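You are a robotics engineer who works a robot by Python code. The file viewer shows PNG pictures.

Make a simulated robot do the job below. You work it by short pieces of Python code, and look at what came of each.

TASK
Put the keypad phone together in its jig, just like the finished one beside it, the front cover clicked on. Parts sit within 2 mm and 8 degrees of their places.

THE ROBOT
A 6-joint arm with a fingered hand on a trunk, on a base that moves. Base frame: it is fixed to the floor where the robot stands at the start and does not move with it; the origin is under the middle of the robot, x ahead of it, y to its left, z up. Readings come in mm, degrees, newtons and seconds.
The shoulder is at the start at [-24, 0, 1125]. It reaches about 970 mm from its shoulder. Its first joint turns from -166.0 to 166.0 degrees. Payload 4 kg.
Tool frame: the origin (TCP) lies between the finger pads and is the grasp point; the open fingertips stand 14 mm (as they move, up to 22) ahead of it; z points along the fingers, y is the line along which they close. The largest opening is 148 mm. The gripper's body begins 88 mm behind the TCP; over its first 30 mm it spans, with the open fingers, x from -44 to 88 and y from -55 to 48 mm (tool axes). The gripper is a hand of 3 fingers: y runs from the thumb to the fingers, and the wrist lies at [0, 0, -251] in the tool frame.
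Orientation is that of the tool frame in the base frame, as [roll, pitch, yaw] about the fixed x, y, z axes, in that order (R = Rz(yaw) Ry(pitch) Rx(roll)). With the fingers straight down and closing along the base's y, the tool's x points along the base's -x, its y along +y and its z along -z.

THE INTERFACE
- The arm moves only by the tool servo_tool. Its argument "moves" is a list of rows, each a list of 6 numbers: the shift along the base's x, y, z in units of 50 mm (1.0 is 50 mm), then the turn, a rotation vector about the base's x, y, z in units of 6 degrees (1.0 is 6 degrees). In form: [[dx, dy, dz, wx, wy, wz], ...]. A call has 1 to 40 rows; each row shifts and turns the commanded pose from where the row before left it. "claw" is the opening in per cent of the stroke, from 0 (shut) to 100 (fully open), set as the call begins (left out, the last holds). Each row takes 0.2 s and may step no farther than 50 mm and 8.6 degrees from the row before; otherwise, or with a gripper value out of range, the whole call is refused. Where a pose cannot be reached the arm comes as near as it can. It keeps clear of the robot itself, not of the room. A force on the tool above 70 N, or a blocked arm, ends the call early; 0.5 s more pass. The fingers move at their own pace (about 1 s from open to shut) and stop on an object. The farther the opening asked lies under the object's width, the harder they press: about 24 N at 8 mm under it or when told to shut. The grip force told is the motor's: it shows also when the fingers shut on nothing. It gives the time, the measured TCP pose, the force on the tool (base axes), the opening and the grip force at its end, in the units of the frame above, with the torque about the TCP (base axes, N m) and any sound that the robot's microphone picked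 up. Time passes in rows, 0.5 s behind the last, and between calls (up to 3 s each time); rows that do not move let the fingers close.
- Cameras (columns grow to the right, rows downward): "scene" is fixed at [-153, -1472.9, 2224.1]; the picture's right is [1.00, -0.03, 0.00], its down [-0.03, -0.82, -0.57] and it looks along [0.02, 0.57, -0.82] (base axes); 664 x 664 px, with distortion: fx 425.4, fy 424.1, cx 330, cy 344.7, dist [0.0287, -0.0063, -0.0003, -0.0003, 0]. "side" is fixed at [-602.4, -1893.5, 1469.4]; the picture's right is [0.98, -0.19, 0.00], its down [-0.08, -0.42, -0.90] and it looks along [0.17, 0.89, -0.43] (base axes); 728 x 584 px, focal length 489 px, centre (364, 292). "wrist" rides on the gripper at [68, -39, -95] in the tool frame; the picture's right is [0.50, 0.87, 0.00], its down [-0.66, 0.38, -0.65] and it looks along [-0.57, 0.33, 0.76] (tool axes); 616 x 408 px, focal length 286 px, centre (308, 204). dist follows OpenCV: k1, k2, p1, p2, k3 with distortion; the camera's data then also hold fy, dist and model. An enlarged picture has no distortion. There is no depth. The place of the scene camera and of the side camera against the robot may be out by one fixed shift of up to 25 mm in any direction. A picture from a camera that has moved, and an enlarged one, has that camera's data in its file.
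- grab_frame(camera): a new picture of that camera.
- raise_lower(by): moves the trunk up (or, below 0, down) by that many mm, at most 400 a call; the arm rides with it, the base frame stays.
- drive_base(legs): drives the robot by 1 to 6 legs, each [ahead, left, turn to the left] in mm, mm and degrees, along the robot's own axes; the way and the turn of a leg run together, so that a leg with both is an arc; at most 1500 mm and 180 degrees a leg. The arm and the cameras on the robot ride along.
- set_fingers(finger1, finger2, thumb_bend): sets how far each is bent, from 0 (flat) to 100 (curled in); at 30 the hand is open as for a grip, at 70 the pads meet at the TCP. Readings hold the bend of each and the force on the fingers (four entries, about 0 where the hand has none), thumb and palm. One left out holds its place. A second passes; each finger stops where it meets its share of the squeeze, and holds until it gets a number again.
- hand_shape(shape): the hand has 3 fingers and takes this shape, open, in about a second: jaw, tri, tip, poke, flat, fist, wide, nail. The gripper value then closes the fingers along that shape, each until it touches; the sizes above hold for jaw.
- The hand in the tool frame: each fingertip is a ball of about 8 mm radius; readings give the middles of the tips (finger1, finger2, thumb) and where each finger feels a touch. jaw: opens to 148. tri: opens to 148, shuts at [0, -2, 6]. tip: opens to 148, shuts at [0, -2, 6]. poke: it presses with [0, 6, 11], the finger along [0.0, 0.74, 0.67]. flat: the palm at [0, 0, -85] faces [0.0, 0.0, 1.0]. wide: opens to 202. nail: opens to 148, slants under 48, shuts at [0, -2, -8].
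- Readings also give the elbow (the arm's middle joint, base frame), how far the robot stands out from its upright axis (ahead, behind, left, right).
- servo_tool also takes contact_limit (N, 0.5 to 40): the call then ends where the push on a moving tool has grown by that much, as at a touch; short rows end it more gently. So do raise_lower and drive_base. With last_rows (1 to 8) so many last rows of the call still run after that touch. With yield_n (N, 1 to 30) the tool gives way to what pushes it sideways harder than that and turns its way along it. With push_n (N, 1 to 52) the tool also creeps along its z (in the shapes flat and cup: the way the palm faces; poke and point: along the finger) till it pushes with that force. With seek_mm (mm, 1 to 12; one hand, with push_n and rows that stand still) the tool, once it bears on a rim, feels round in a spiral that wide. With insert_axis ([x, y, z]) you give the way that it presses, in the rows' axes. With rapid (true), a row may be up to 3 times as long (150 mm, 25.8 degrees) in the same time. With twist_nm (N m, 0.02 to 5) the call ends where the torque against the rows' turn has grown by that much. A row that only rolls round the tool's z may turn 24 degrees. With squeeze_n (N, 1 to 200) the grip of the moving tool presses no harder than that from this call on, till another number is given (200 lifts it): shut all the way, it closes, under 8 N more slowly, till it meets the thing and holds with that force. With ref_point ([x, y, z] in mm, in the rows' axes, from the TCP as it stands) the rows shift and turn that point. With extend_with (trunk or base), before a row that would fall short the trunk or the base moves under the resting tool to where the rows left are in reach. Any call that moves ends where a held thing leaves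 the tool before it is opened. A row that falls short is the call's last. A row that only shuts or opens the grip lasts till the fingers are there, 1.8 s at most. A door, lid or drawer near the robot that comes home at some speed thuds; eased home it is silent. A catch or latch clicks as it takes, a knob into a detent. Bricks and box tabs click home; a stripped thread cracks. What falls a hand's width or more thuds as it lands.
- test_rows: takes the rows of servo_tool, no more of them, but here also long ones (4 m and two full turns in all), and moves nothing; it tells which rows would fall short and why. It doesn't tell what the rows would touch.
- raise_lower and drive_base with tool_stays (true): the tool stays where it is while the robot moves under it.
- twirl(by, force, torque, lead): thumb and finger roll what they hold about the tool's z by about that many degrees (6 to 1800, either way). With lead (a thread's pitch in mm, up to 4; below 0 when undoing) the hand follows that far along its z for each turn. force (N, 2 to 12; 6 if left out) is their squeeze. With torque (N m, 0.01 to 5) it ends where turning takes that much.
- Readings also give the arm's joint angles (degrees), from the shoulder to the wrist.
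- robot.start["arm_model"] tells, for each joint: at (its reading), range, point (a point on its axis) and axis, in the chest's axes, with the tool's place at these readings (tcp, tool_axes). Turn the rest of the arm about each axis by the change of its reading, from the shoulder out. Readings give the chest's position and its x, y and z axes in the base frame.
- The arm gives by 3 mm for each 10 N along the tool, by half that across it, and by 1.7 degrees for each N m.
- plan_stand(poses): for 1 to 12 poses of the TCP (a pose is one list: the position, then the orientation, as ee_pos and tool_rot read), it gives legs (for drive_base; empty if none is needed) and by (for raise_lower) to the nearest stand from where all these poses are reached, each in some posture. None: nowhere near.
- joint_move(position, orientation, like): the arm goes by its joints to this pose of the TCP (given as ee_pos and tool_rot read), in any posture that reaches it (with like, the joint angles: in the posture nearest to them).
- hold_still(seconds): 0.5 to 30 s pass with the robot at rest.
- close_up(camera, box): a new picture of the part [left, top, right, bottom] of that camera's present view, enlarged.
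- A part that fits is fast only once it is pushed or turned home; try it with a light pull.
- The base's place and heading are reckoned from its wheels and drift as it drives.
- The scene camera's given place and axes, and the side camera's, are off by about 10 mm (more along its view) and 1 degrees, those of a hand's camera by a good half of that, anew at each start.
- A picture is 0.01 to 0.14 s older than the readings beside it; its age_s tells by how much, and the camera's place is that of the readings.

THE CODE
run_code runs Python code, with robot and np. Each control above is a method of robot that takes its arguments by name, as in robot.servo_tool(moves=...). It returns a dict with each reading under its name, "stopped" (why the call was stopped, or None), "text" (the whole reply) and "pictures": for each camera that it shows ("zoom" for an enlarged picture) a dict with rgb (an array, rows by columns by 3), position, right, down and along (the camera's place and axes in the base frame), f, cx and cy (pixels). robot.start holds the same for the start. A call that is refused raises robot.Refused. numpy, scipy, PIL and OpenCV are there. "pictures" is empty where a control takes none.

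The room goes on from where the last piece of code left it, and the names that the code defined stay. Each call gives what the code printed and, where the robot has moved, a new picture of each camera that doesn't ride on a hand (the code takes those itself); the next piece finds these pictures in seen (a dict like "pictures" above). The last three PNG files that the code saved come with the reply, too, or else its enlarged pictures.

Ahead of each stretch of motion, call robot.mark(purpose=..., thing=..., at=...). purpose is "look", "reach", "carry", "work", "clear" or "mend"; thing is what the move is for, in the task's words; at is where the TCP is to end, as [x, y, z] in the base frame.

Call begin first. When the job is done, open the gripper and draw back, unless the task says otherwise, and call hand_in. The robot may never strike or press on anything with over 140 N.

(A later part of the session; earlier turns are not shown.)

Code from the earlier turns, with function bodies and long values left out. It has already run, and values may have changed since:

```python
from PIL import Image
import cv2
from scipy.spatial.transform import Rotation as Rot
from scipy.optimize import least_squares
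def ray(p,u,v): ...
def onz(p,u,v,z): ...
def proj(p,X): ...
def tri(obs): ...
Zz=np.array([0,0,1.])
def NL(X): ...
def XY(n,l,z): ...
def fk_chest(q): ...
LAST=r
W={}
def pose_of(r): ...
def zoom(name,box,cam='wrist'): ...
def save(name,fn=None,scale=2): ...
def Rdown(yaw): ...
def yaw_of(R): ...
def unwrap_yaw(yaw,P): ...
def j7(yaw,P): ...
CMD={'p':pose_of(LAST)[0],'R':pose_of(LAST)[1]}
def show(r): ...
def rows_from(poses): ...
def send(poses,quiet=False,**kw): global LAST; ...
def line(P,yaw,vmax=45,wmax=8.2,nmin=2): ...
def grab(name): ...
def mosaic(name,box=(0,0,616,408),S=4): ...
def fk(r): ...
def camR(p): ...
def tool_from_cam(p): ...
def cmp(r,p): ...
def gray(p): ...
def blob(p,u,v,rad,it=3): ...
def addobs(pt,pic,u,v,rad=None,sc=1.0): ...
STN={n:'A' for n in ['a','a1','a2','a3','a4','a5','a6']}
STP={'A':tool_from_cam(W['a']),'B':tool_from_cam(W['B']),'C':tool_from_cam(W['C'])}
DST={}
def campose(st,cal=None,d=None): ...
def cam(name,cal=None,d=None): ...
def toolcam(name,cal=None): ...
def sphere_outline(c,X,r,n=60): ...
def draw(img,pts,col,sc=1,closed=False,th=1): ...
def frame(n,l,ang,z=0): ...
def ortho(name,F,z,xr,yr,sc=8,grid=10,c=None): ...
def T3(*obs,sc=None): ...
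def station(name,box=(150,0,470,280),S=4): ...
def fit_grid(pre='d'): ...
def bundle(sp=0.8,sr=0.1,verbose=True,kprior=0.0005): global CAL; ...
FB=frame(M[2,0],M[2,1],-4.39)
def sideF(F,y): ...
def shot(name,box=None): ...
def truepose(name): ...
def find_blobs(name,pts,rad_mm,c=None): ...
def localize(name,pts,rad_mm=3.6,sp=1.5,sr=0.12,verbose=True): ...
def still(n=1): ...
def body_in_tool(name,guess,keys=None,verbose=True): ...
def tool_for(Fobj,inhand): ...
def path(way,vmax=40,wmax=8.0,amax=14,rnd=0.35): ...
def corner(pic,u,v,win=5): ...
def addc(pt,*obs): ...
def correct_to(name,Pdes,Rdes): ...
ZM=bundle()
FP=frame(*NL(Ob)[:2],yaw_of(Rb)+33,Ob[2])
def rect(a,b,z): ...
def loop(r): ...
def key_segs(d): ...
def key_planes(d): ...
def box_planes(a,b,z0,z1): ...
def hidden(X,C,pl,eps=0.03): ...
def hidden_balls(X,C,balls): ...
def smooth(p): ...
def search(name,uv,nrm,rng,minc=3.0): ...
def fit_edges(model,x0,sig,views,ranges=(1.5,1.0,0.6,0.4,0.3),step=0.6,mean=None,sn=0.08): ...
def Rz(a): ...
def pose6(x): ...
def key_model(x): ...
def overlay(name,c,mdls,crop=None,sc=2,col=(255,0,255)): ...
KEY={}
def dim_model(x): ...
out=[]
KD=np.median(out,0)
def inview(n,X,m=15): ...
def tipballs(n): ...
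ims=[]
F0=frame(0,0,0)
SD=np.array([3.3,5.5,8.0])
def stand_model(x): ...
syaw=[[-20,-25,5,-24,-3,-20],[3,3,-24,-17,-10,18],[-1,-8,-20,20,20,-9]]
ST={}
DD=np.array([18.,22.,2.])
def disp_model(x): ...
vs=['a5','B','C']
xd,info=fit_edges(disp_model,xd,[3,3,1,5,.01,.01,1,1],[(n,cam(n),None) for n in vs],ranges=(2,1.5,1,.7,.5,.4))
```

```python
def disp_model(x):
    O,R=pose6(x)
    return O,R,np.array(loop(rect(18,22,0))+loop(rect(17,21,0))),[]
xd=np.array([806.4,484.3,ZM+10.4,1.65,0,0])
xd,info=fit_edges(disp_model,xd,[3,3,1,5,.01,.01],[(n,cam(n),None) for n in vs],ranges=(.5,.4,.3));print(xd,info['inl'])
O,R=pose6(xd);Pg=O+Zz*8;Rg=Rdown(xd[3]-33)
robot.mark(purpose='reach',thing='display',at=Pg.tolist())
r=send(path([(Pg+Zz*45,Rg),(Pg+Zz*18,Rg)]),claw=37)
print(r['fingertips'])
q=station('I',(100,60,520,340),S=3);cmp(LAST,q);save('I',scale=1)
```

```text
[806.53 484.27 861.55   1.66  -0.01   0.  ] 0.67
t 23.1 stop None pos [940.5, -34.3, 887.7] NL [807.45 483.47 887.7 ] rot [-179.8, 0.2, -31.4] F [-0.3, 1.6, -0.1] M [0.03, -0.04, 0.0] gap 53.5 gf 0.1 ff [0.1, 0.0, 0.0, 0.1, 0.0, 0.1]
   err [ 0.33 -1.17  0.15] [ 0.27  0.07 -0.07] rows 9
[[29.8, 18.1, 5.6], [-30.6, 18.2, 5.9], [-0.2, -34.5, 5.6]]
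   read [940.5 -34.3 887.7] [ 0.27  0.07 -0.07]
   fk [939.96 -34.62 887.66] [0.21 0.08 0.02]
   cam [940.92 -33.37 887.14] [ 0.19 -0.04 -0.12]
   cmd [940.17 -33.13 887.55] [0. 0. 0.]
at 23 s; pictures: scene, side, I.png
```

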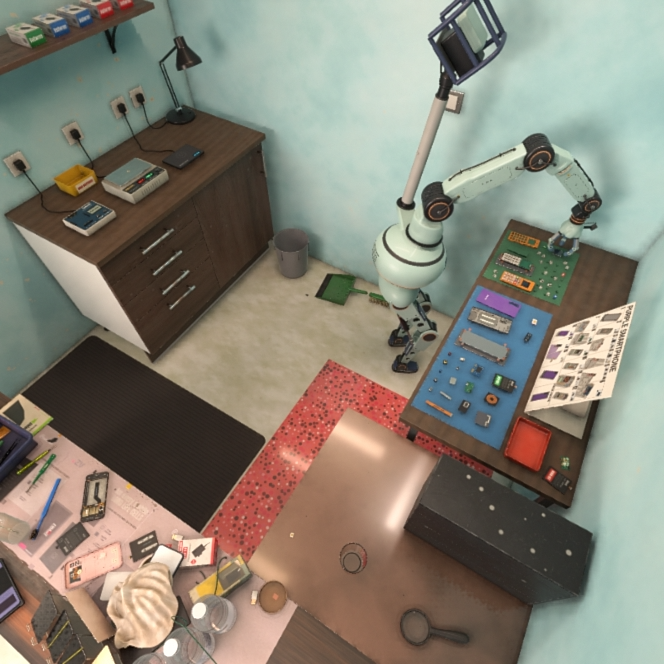

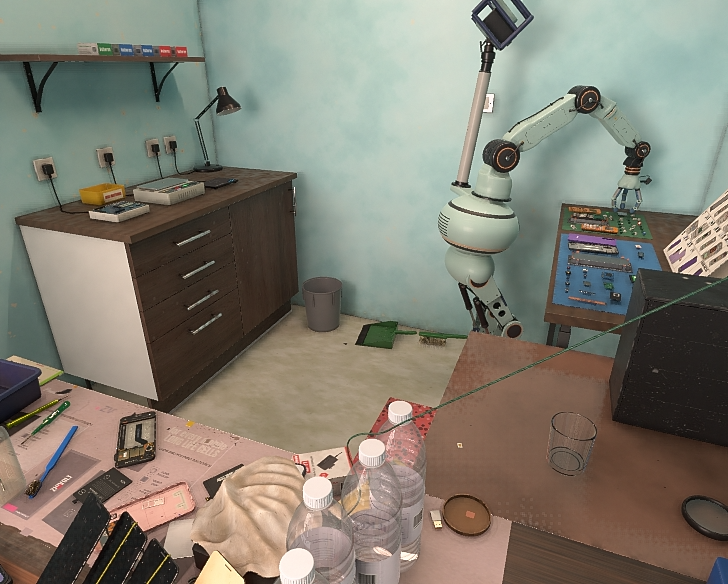

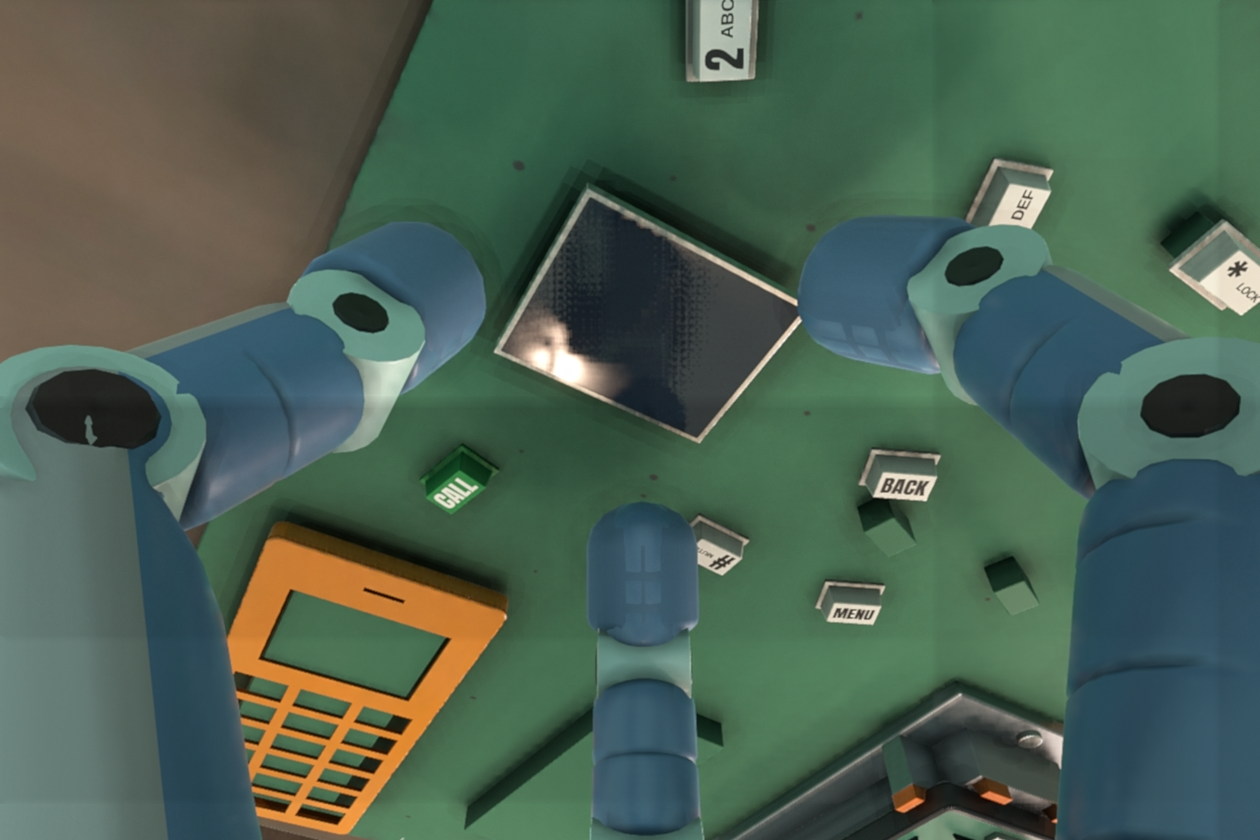

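```python
def finger_balls(tips):
    out=[]
    for t in np.array(tips):
        rad=np.r_[t[:2]/np.linalg.norm(t[:2]),0]
        out+=[(t,11.5),(t+rad*6-Zz*7,13),(t+rad*12-Zz*15,13),(t+rad*18-Zz*27,13),(t+rad*24-Zz*40,14)]
    return out
def world_balls(name):
    P,R=truepose(name);return [(P+R@c,r) for c,r in finger_balls(W[name]['tips'])]
def merge(mdls,P0):
    segs=np.concatenate([O-P0+s@R.T for O,R,s,_ in mdls]);sol=[]
    for O,R,_,so in mdls:
        for pl in so:
            n=pl[:,:3]@R.T;sol.append(np.c_[n,pl[:,3]+n@(O-P0)])
    return segs,sol
def locate(name,mdls,ranges=(2,1.3,.8,.5,.3),sp=1.2,sr=0.1,verbose=True,extra=None,pics=None):
    st=STN[name];pics=pics or [name]
    d0=DST.get(st)
    if d0 is None:
        d0=np.zeros(6)
        if 'cmd' in W[name]:
            e=W[name]['cmd'][0]+BIAS-STP[st][0]
            if np.abs(e).max()<3: d0[:3]=e*0.5
        DST[st]=d0
    P0,R0=truepose(name);segs,sol=merge(mdls,P0)
    def m(x): return P0+x[:3],Rot.from_rotvec(x[3:],degrees=True).as_matrix(),segs,sol
    balls=world_balls(name)+(extra or [])
    x,info=fit_edges(m,np.zeros(6),[sp]*3+[sr]*3,[(n,cam(n),balls) for n in pics],ranges=ranges,step=1.0,sn=0.15)
    Rx=Rot.from_rotvec(x[3:],degrees=True).as_matrix()
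    P=P0-Rx.T@x[:3];R=Rx.T@R0
    DST[st]=np.r_[P-STP[st][0],Rot.from_matrix(R@STP[st][1].T).as_rotvec(degrees=True)]
    pc,Rc=W[name]['cmd']
    if verbose: print('loc',name,'n',info['n'],'inl',info['inl'],'d',DST[st],'| true-cmd',P-pc,Rot.from_matrix(R@Rc.T).as_rotvec(degrees=True))
    return info
BIAS=np.array([0,-0.6,0.])
locate('I',[key_model(KEY[k]) for k in ['2','3','*','BACK','MENU','#']]+[disp_model(xd)])
x,info=fit_edges(disp_model,xd,[1,1,.3,3,.01,.01],[('I',cam('I'),world_balls('I'))],ranges=(.5,.4,.3));print(x,info['inl'])
P,R=truepose('I');print('display in tool',R.T@(pose6(x)[0]-P))
Image.fromarray(overlay('I',cam('I'),[key_model(KEY[k]) for k in ['2','3','*','BACK','MENU','#','CALL']]+[disp_model(xd)],sc=1.2)).save('o1.png')
zoom('x1',[595,175,660,227],'side');save('x1',scale=1.3)
```

```text
loc I n 731 inl 0.86 d [0.03 2.   0.51 0.12 0.07 0.05] | true-cmd [0.78 1.75 0.1 ] [ 0.31  0.02 -0.06]
[806.49 484.21 861.45   1.68  -0.02  -0.  ] 0.98
display in tool [ 0.28  2.08 26.19]
at 23 s; pictures: o1.png, x1.png
```

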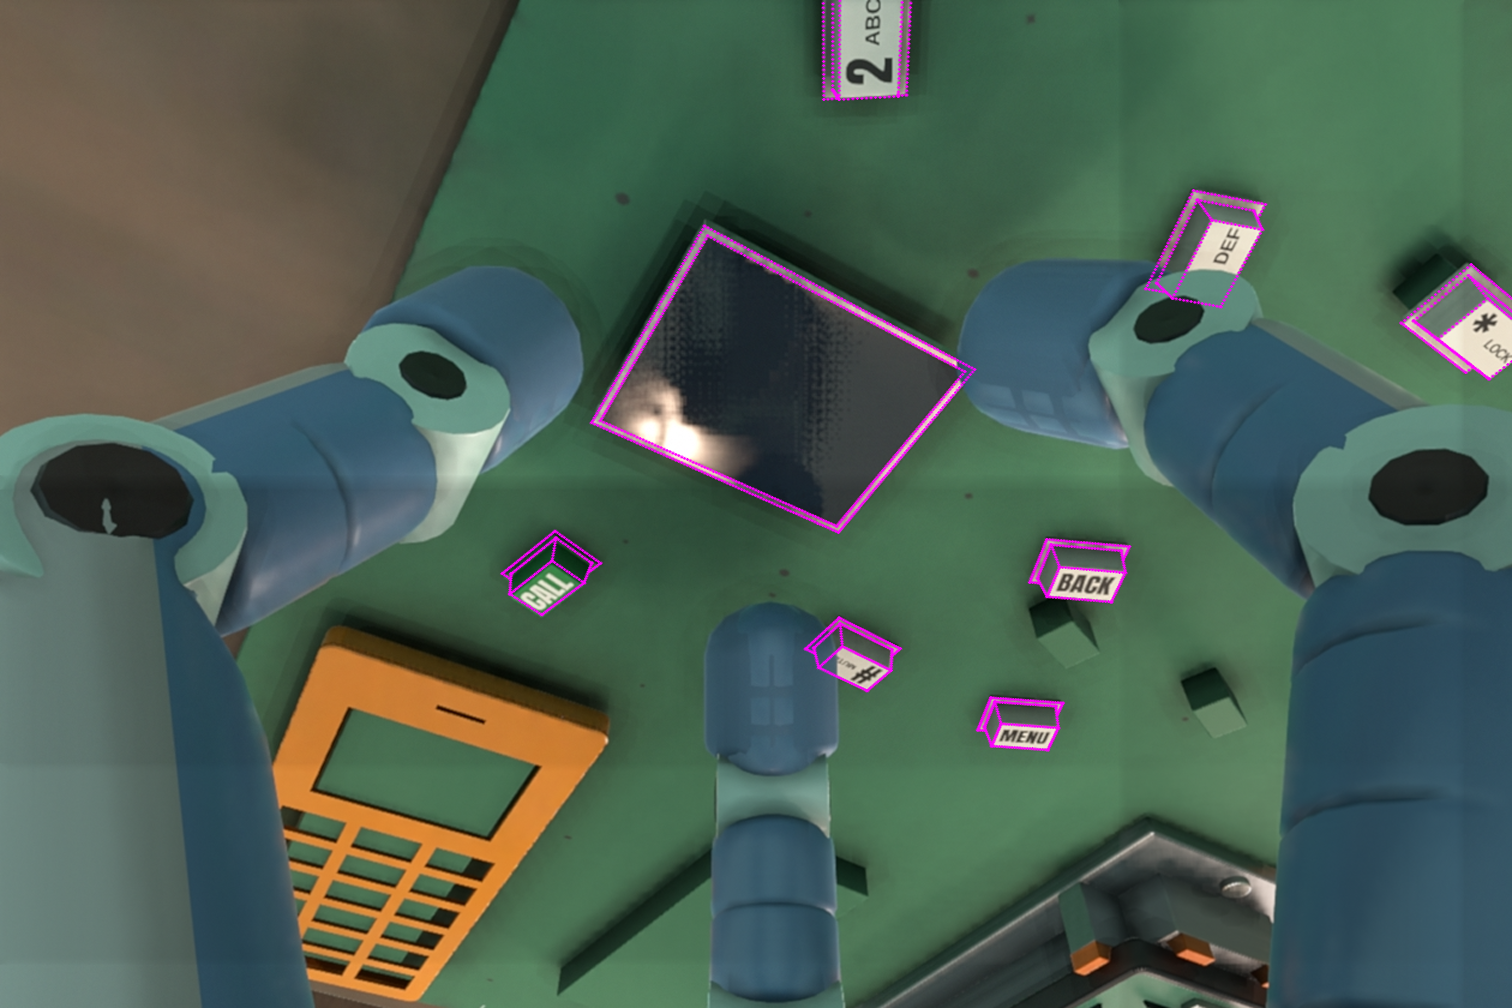

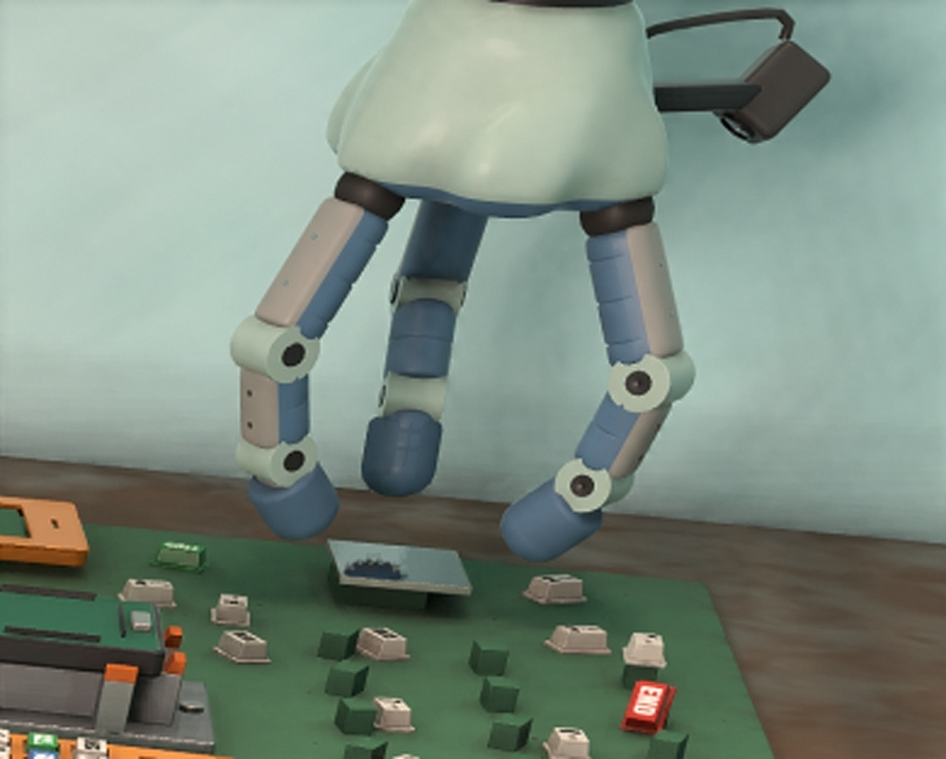

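```python
xd=x
O,R=pose6(xd);Pg=O+Zz*(1.5+5.8);Rg=Rdown(xd[3]-33)
Pc,Rc=correct_to('I',Pg,Rg)
r=send([(Pc+Zz*h,Rc) for h in (13,6,2,0)])
r=send(still(4),claw=0,squeeze_n=4)
print(r['fingertips'],r.get('touch'))
def tool_model(fn):
    """object model with its pose in a z-up copy of the tool frame"""
    return fn
shot('j',[180,90,440,262]);save('j')
```

```text
t 24.2 stop None pos [938.0, -37.4, 868.6] NL [807.04 479.51 868.6 ] rot [179.8, -0.1, -31.4] F [0.4, 0.1, 0.1] M [0.03, -0.01, -0.01] gap 53.5 gf 0.1 ff [0.1, 0.0, 0.1, 0.1, 0.0, 0.0]
   err [-1.31 -2.49 -0.05] [ 0.09  0.04 -0.14] rows 4
t 25.8 stop None pos [937.9, -37.4, 868.6] NL [806.96 479.45 868.6 ] rot [179.8, -0.1, -31.4] F [-0.3, 0.4, -0.2] M [0.01, 0.02, 0.0] gap 40.3 gf 4.1 ff [2.9, 2.9, 0.0, 0.0, 2.4, 0.1]
   err [-1.41 -2.49 -0.05] [ 0.09  0.04 -0.14] rows 4
[[25.5, 13.6, 5.1], [-22.8, 13.1, 5.6], [-0.2, -26.6, 5.5]] [[18.6, 14.1, 6.8], [-16.7, 12.8, 8.0], [-0.5, -19.6, 5.5]]
at 26 s; pictures: scene, side, j.png
```

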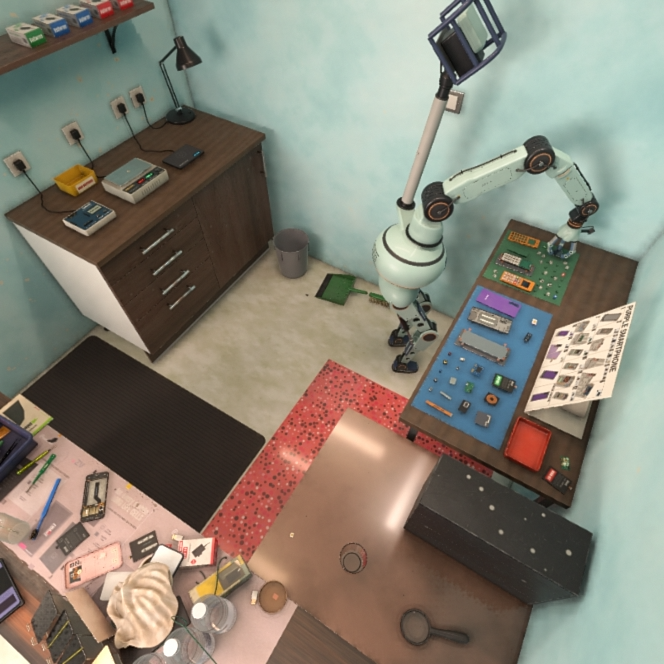

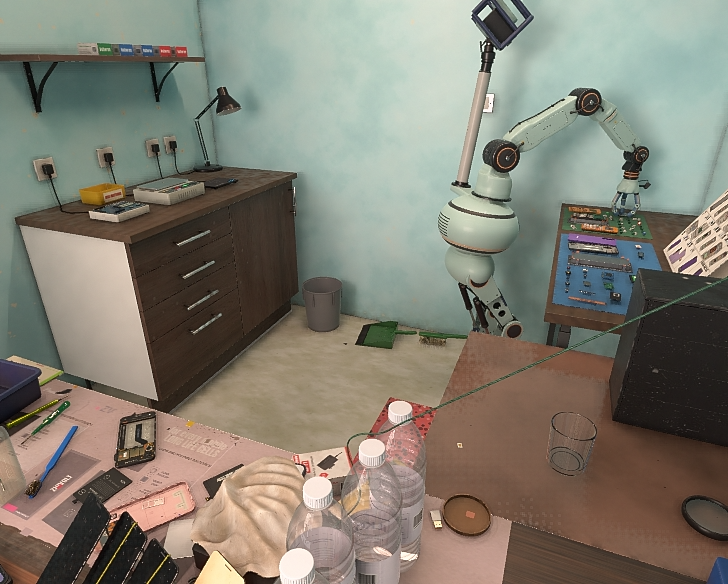

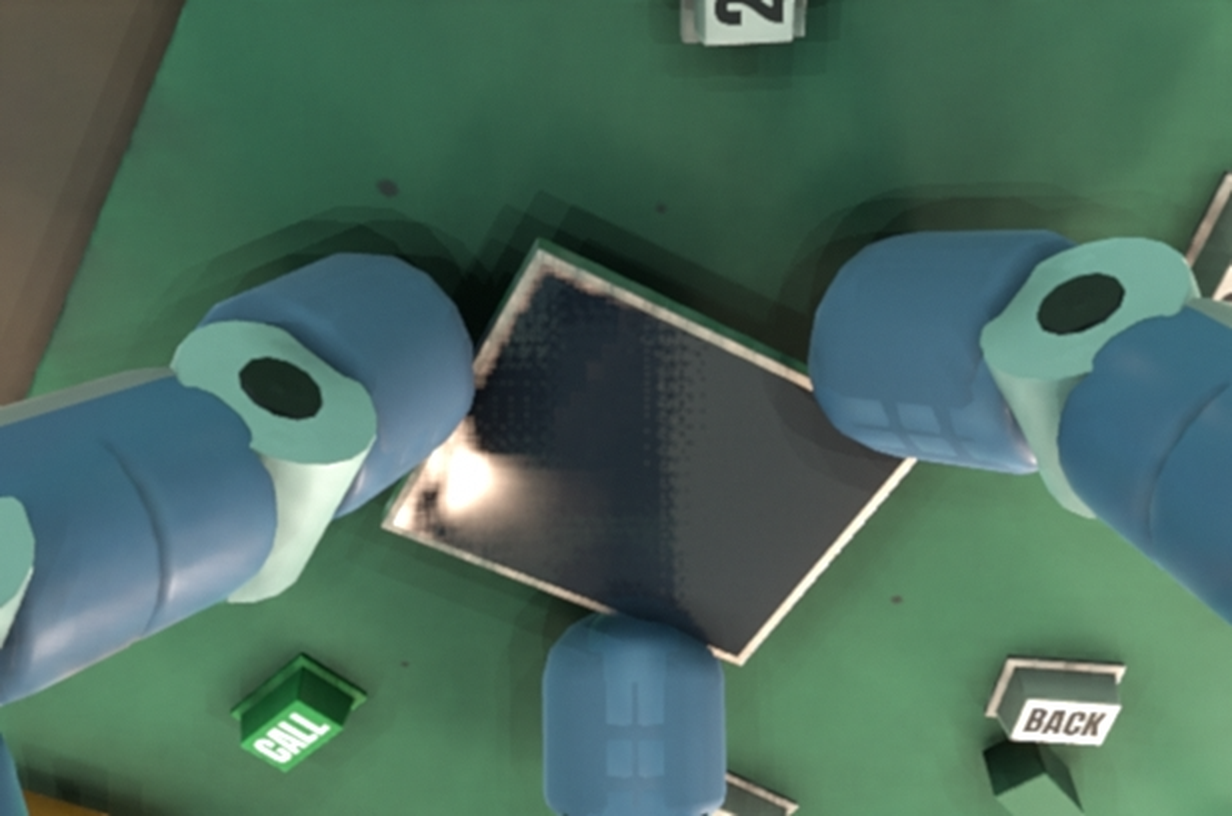

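```python
FLIP=np.diag([1,-1,-1.])
def x_from(O,R):
    n=NL(O);ex=R[:,0];best=None
    def f(x): return Rot.from_matrix(pose6([0,0,0,*x])[1].T@R).as_rotvec(degrees=True)
    s=least_squares(f,[np.degrees(np.arctan2(ex[1],ex[0]))+33,0,0]);return np.r_[n,s.x]
def inhand(name,model,guess,sig=(1.5,1.5,1,5,3,3),ranges=(1.5,1,.7,.5,.3),verbose=True,step=0.5):
    P,R=truepose(name);x0=x_from(P+R@guess[0],R@guess[1])
    x,info=fit_edges(model,x0,sig,[(name,cam(name),world_balls(name))],ranges=ranges,step=step)
    O,Ro=pose6(x);t=R.T@(O-P);Rb=R.T@Ro
    if verbose: print('in hand',t,'rot',Rot.from_matrix(Rb@guess[1].T).as_rotvec(degrees=True),'up',Rb[:,2],'n',info['n'],'inl',info['inl'],'sd',info['sd'])
    return (t,Rb),x
locate('j',[key_model(KEY[k]) for k in ['2','CALL','BACK']])
DIH,x=inhand('j',disp_model,(np.array([0.5,1.5,7.3]),FLIP));print(x)
Image.fromarray(overlay('j',cam('j'),[disp_model(x)],sc=2)).save('o1.png')
```

```text
loc j n 226 inl 0.64 d [-0.72 -0.22  0.   -0.4  -0.18 -0.09] | true-cmd [-0.09  0.78 -0.05] [-0.33 -0.22 -0.2 ]
in hand [0.58 1.99 7.19] rot [ 0.81 -0.81 -0.97] up [ 0.01  0.01 -1.  ] n 314 inl 0.91 sd [0.07 0.05 0.12 0.05 0.09 0.1 ]
[806.99 480.89 861.44   2.51   0.39   0.28]
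at 26 s; pictures: o1.png
```

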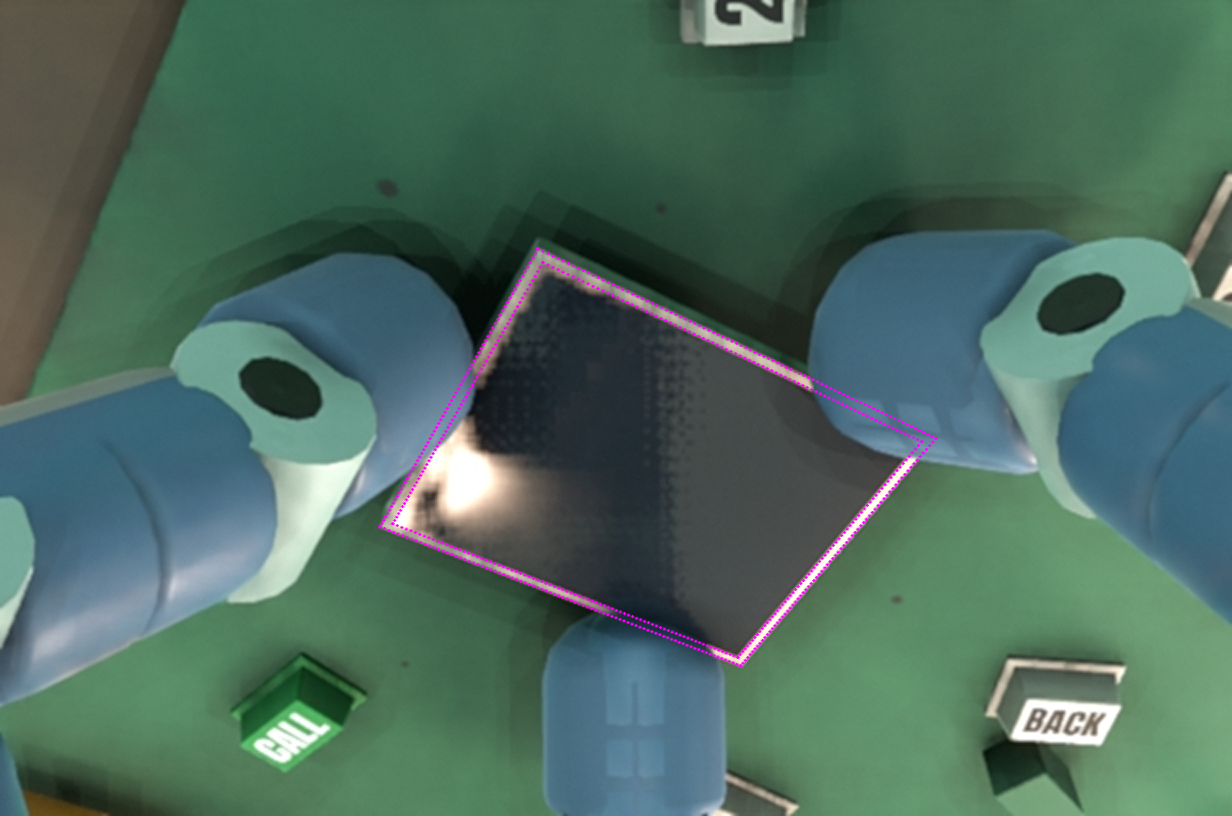

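```python
print(NL(FP[0]),yaw_of(FP[1])+33)
def onphone(x,y,z=0): return FP[0]+FP[1]@np.array([x,y,z]),FP[1]
def level(ih):
    """in-hand pose with its tilt left out"""
    t,Rb=ih;a=np.arctan2(Rb[1,0],Rb[0,0]);return t,Rz(np.degrees(a))@FLIP
Pt,Rt=tool_for(onphone(34.8,0,0),level(DIH));Pt[2]=FP[0][2]+20
robot.mark(purpose='carry',thing='display into its nest',at=(Pt-Zz*5).tolist())
p0=CMD['p'].copy()
r=send(path([(np.r_[p0[:2],912],CMD['R']),(np.r_[Pt[:2],915],Rt),(Pt,Rt)],vmax=35,amax=10))
print(r['fingertips'],r.get('touch'))
q=station('K',(130,60,480,320),S=3.5);save('K',scale=1)
DIH,x=inhand('K',disp_model,DIH)
```

```text
[665.98 314.48 879.08] -0.2755042561701444
t 27.5 stop stopped in row 7: the held thing left the tool; the commanded pose is now the measured one pos [880.6, -64.1, 913.9] NL [773.44 425.85 913.9 ] rot [179.9, -0.3, -32.1] F [0.3, 0.8, 1.0] M [-0.03, 0.0, -0.04] gap 24.6 gf 0.0 ff [0.0, 0.0, 0.0, 0.0, 0.0, 0.0]
   err [121.05  51.99  14.82] [-0.25 -0.2   2.15] rows 11
[[19.2, 11.1, 6.7], [-16.7, 8.6, 5.7], [-0.4, -20.4, 5.9]] None
in hand [-0.42  1.01  7.26] rot [2.   0.25 4.63] up [ 0.01  0.05 -1.  ] n 48 inl 0.2 sd [0.54 0.23 0.67 0.3  0.74 0.42]
at 28 s; pictures: scene, side, K.png
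```

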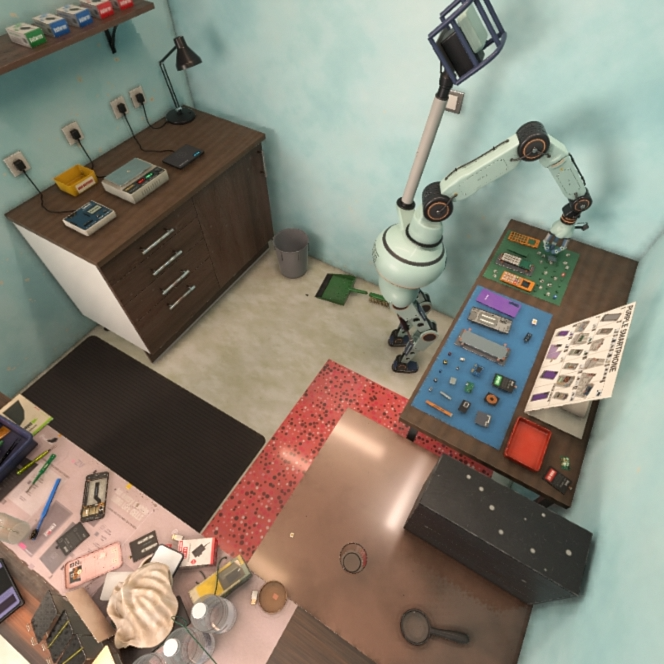

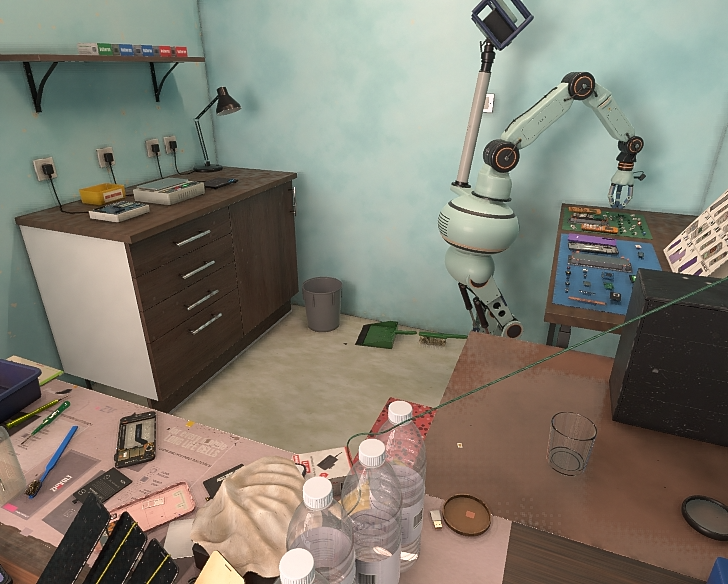

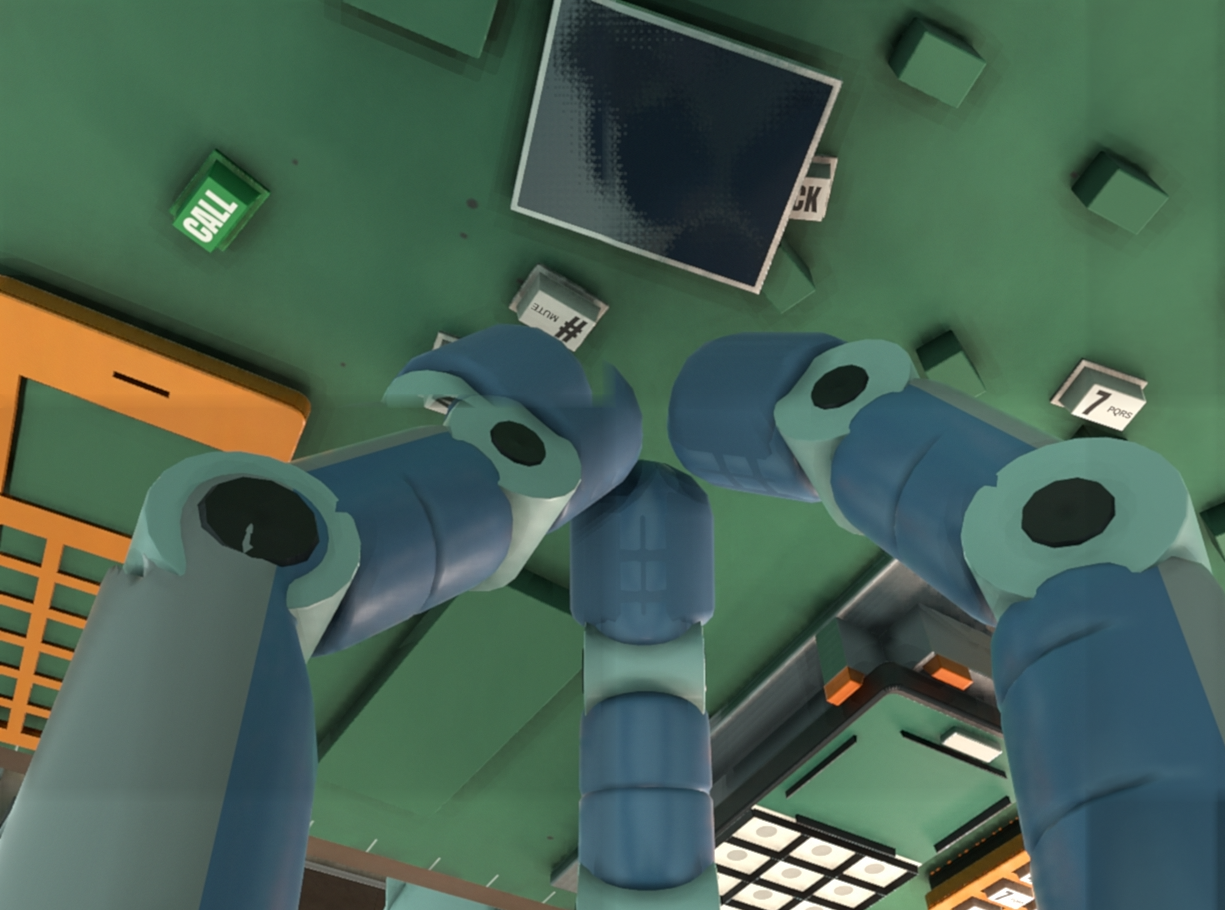

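```python
CMD['p']=CMD['p']+np.array([0.4,2.0,-0.5])
q=station('K',(130,0,500,300),S=3.5);save('K',scale=1)
zoom('x1',[600,205,660,245],'side');save('x1',scale=1.5)
zoom('x2',[530,235,585,290],'scene');save('x2',scale=1.3)
```

```text
at 28 s; pictures: K.png, x1.png, x2.png
```

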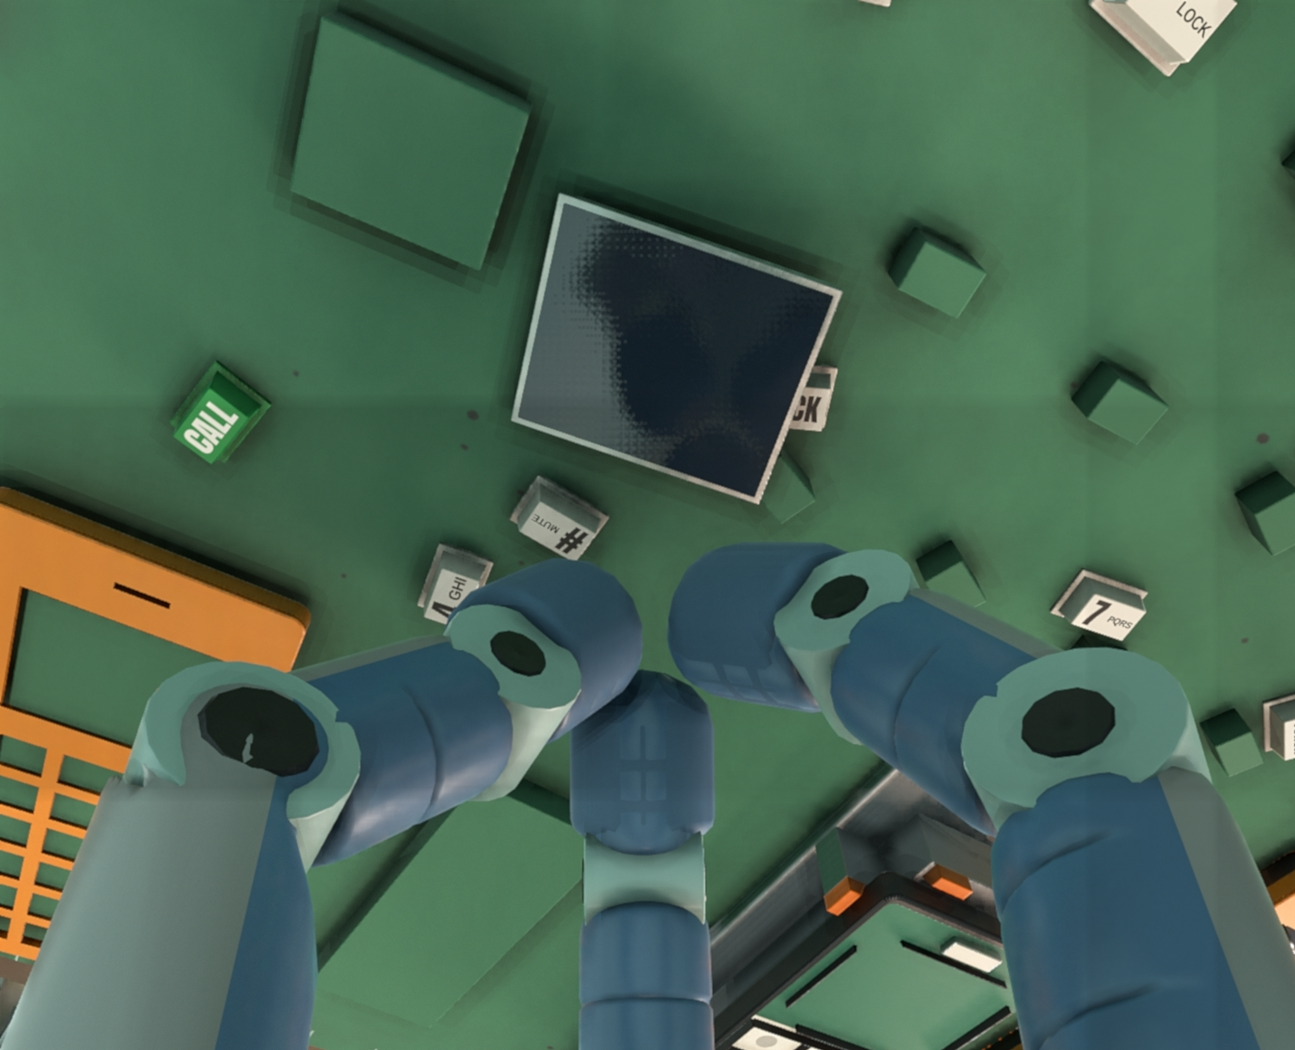

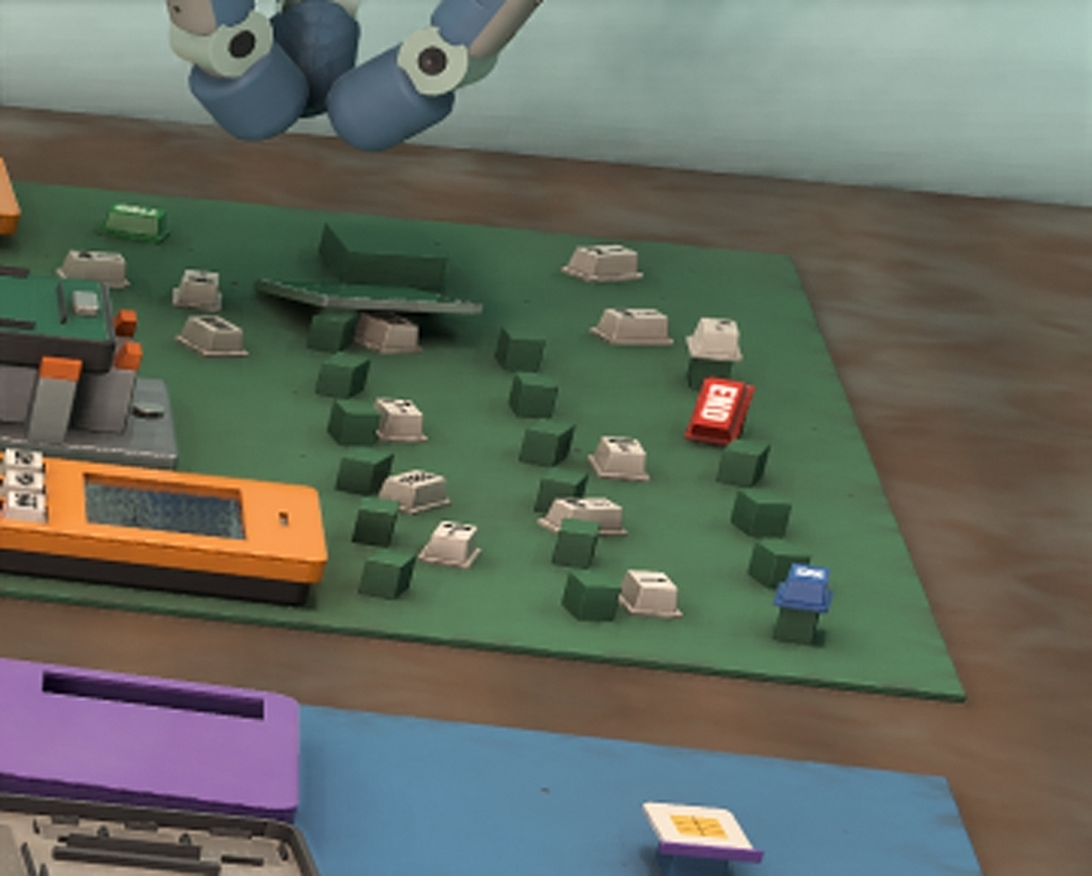

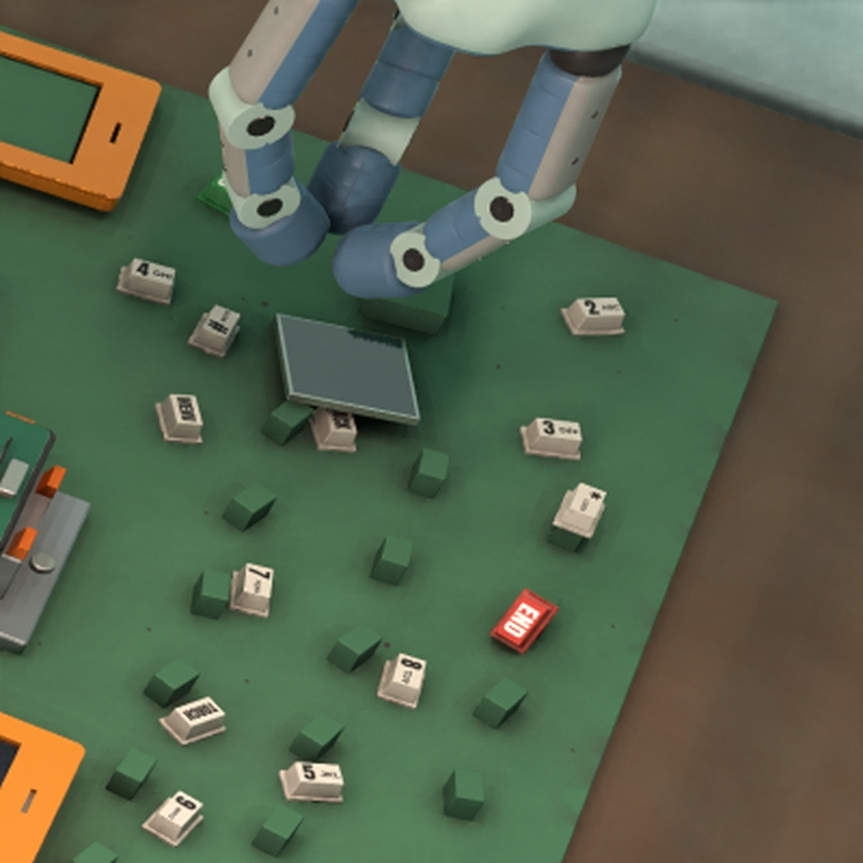

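```python
locate('K',[key_model(KEY[k]) for k in ['CALL','#','7','*']]+[stand_model(ST[k]) for k in [(1,0),(1,1),(1,2)]])
c=cam('K')
cs=np.array([NL(onz(c,u,v,z)) for (u,v),z in zip([(560,194),(842,291),(758,502),(511,420)],[ZM+2.4,ZM+11,ZM+11,ZM+2.4])]);print(cs)
def resd(x):
    O,R=pose6(x);return (proj(c,O+rect(18,22,0)[[0,3,2,1]]@R.T)-np.array([(560,194),(842,291),(758,502),(511,420)])).ravel()
s=least_squares(resd,np.r_[cs.mean(0),10,-11,0]);print(s.x,s.fun)
xd,info=fit_edges(disp_model,s.x,[1,1,1,3,3,3],[('K',c,world_balls('K'))],ranges=(.5,.4,.3));print(xd,info)
O,R=pose6(xd);print(NL(O+rect(18,22,0)@R.T)-[0,0,ZM])
robot.mark(purpose='mend',thing='display',at=(O+Zz*8).tolist())
r=robot.hand_shape(shape='nail');LAST=r;print(r['text'])
r=send(path([(np.r_[O[:2],900],CMD['R'])]),claw=16)
print(r['fingertips'],r['bend'])
shot('n1',[180,90,440,262]);save('n1')
zoom('x1',[590,175,655,227],'side');save('x1',scale=1.5)
```

```text
loc K n 390 inl 0.55 d [ 0.66  1.4  -0.46 -0.04  0.07 -0.  ] | true-cmd [ 0.45  1.04 -0.19] [-0.04 -0.03 -0.05]
[[807.22 462.57 853.73]
 [818.67 421.5  862.33]
 [784.38 412.07 862.33]
 [772.58 453.31 853.73]]
[795.23 436.9  856.39  15.13  -9.67   0.5 ] [-0.12 -0.08  0.19 -0.05 -0.38 -0.02  0.29  0.16]
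[795.45 437.16 857.52  15.25 -10.73   0.71] {'n': 518, 'inl': 1.0, 'sd': array([0.01, 0.01, 0.04, 0.03, 0.11, 0.06])}
[[807.11 462.72   1.87]
 [772.37 453.29   2.32]
 [783.79 411.6   10.51]
 [818.53 421.03  10.07]]
t: 29.1
ee_pos: [879.7, -62.5, 912.8]
tool_rot: [-180.0, -0.4, -32.1]
contact_force: [-0.1, -0.6, -0.2]
moment: [0.0, 0.0, -0.01]
finger_gap: 137.7
gripper_force: 0.1
shape: nail
bend: [32.0, 33.0, 33.0]
finger forces: [0.0, 0.1, 0.0, 0.1, 0.1, 0.0]
fingertips: [[67.9, 39.3, 6.8], [-66.2, 38.2, 7.7], [0.6, -78.9, 6.8]]
joint angles: [6.4, 33.0, 0.0, 95.3, 1.0, 44.0, 114.8]
elbow: [613.8, -30.4, 1388.3]
trunk travel left (down, up): [-275.0, 42.0]
robot x, y, heading: [371.2, -3.5, 0.0]
stands out: [622.0, 278.0, 357.0, 260.0]
chest position: [312.7, -2.1, 1129.4]
chest axes: [[0.9912, -0.0038, -0.1322], [0.0038, 1.0, 0.0], [0.1322, -0.0005, 0.9912]]
t 30.3 stop None pos [905.8, -68.6, 900.6] NL [797.03 435.8  900.6 ] rot [179.9, -0.3, -32.1] F [-0.5, -0.1, 0.4] M [-0.02, 0.03, 0.0] gap 100.5 gf 0.0 ff [0.2, 0.0, 0.1, 0.0, 0.1, 0.0]
   err [ 0.58 -2.    0.6 ] [0. 0. 0.] rows 3
[[46.4, 27.1, 6.4], [-43.8, 25.5, 6.3], [0.3, -59.8, 5.9]] [45.0, 47.0, 40.0]
at 31 s; pictures: scene, side, n1.png, x1.png
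```

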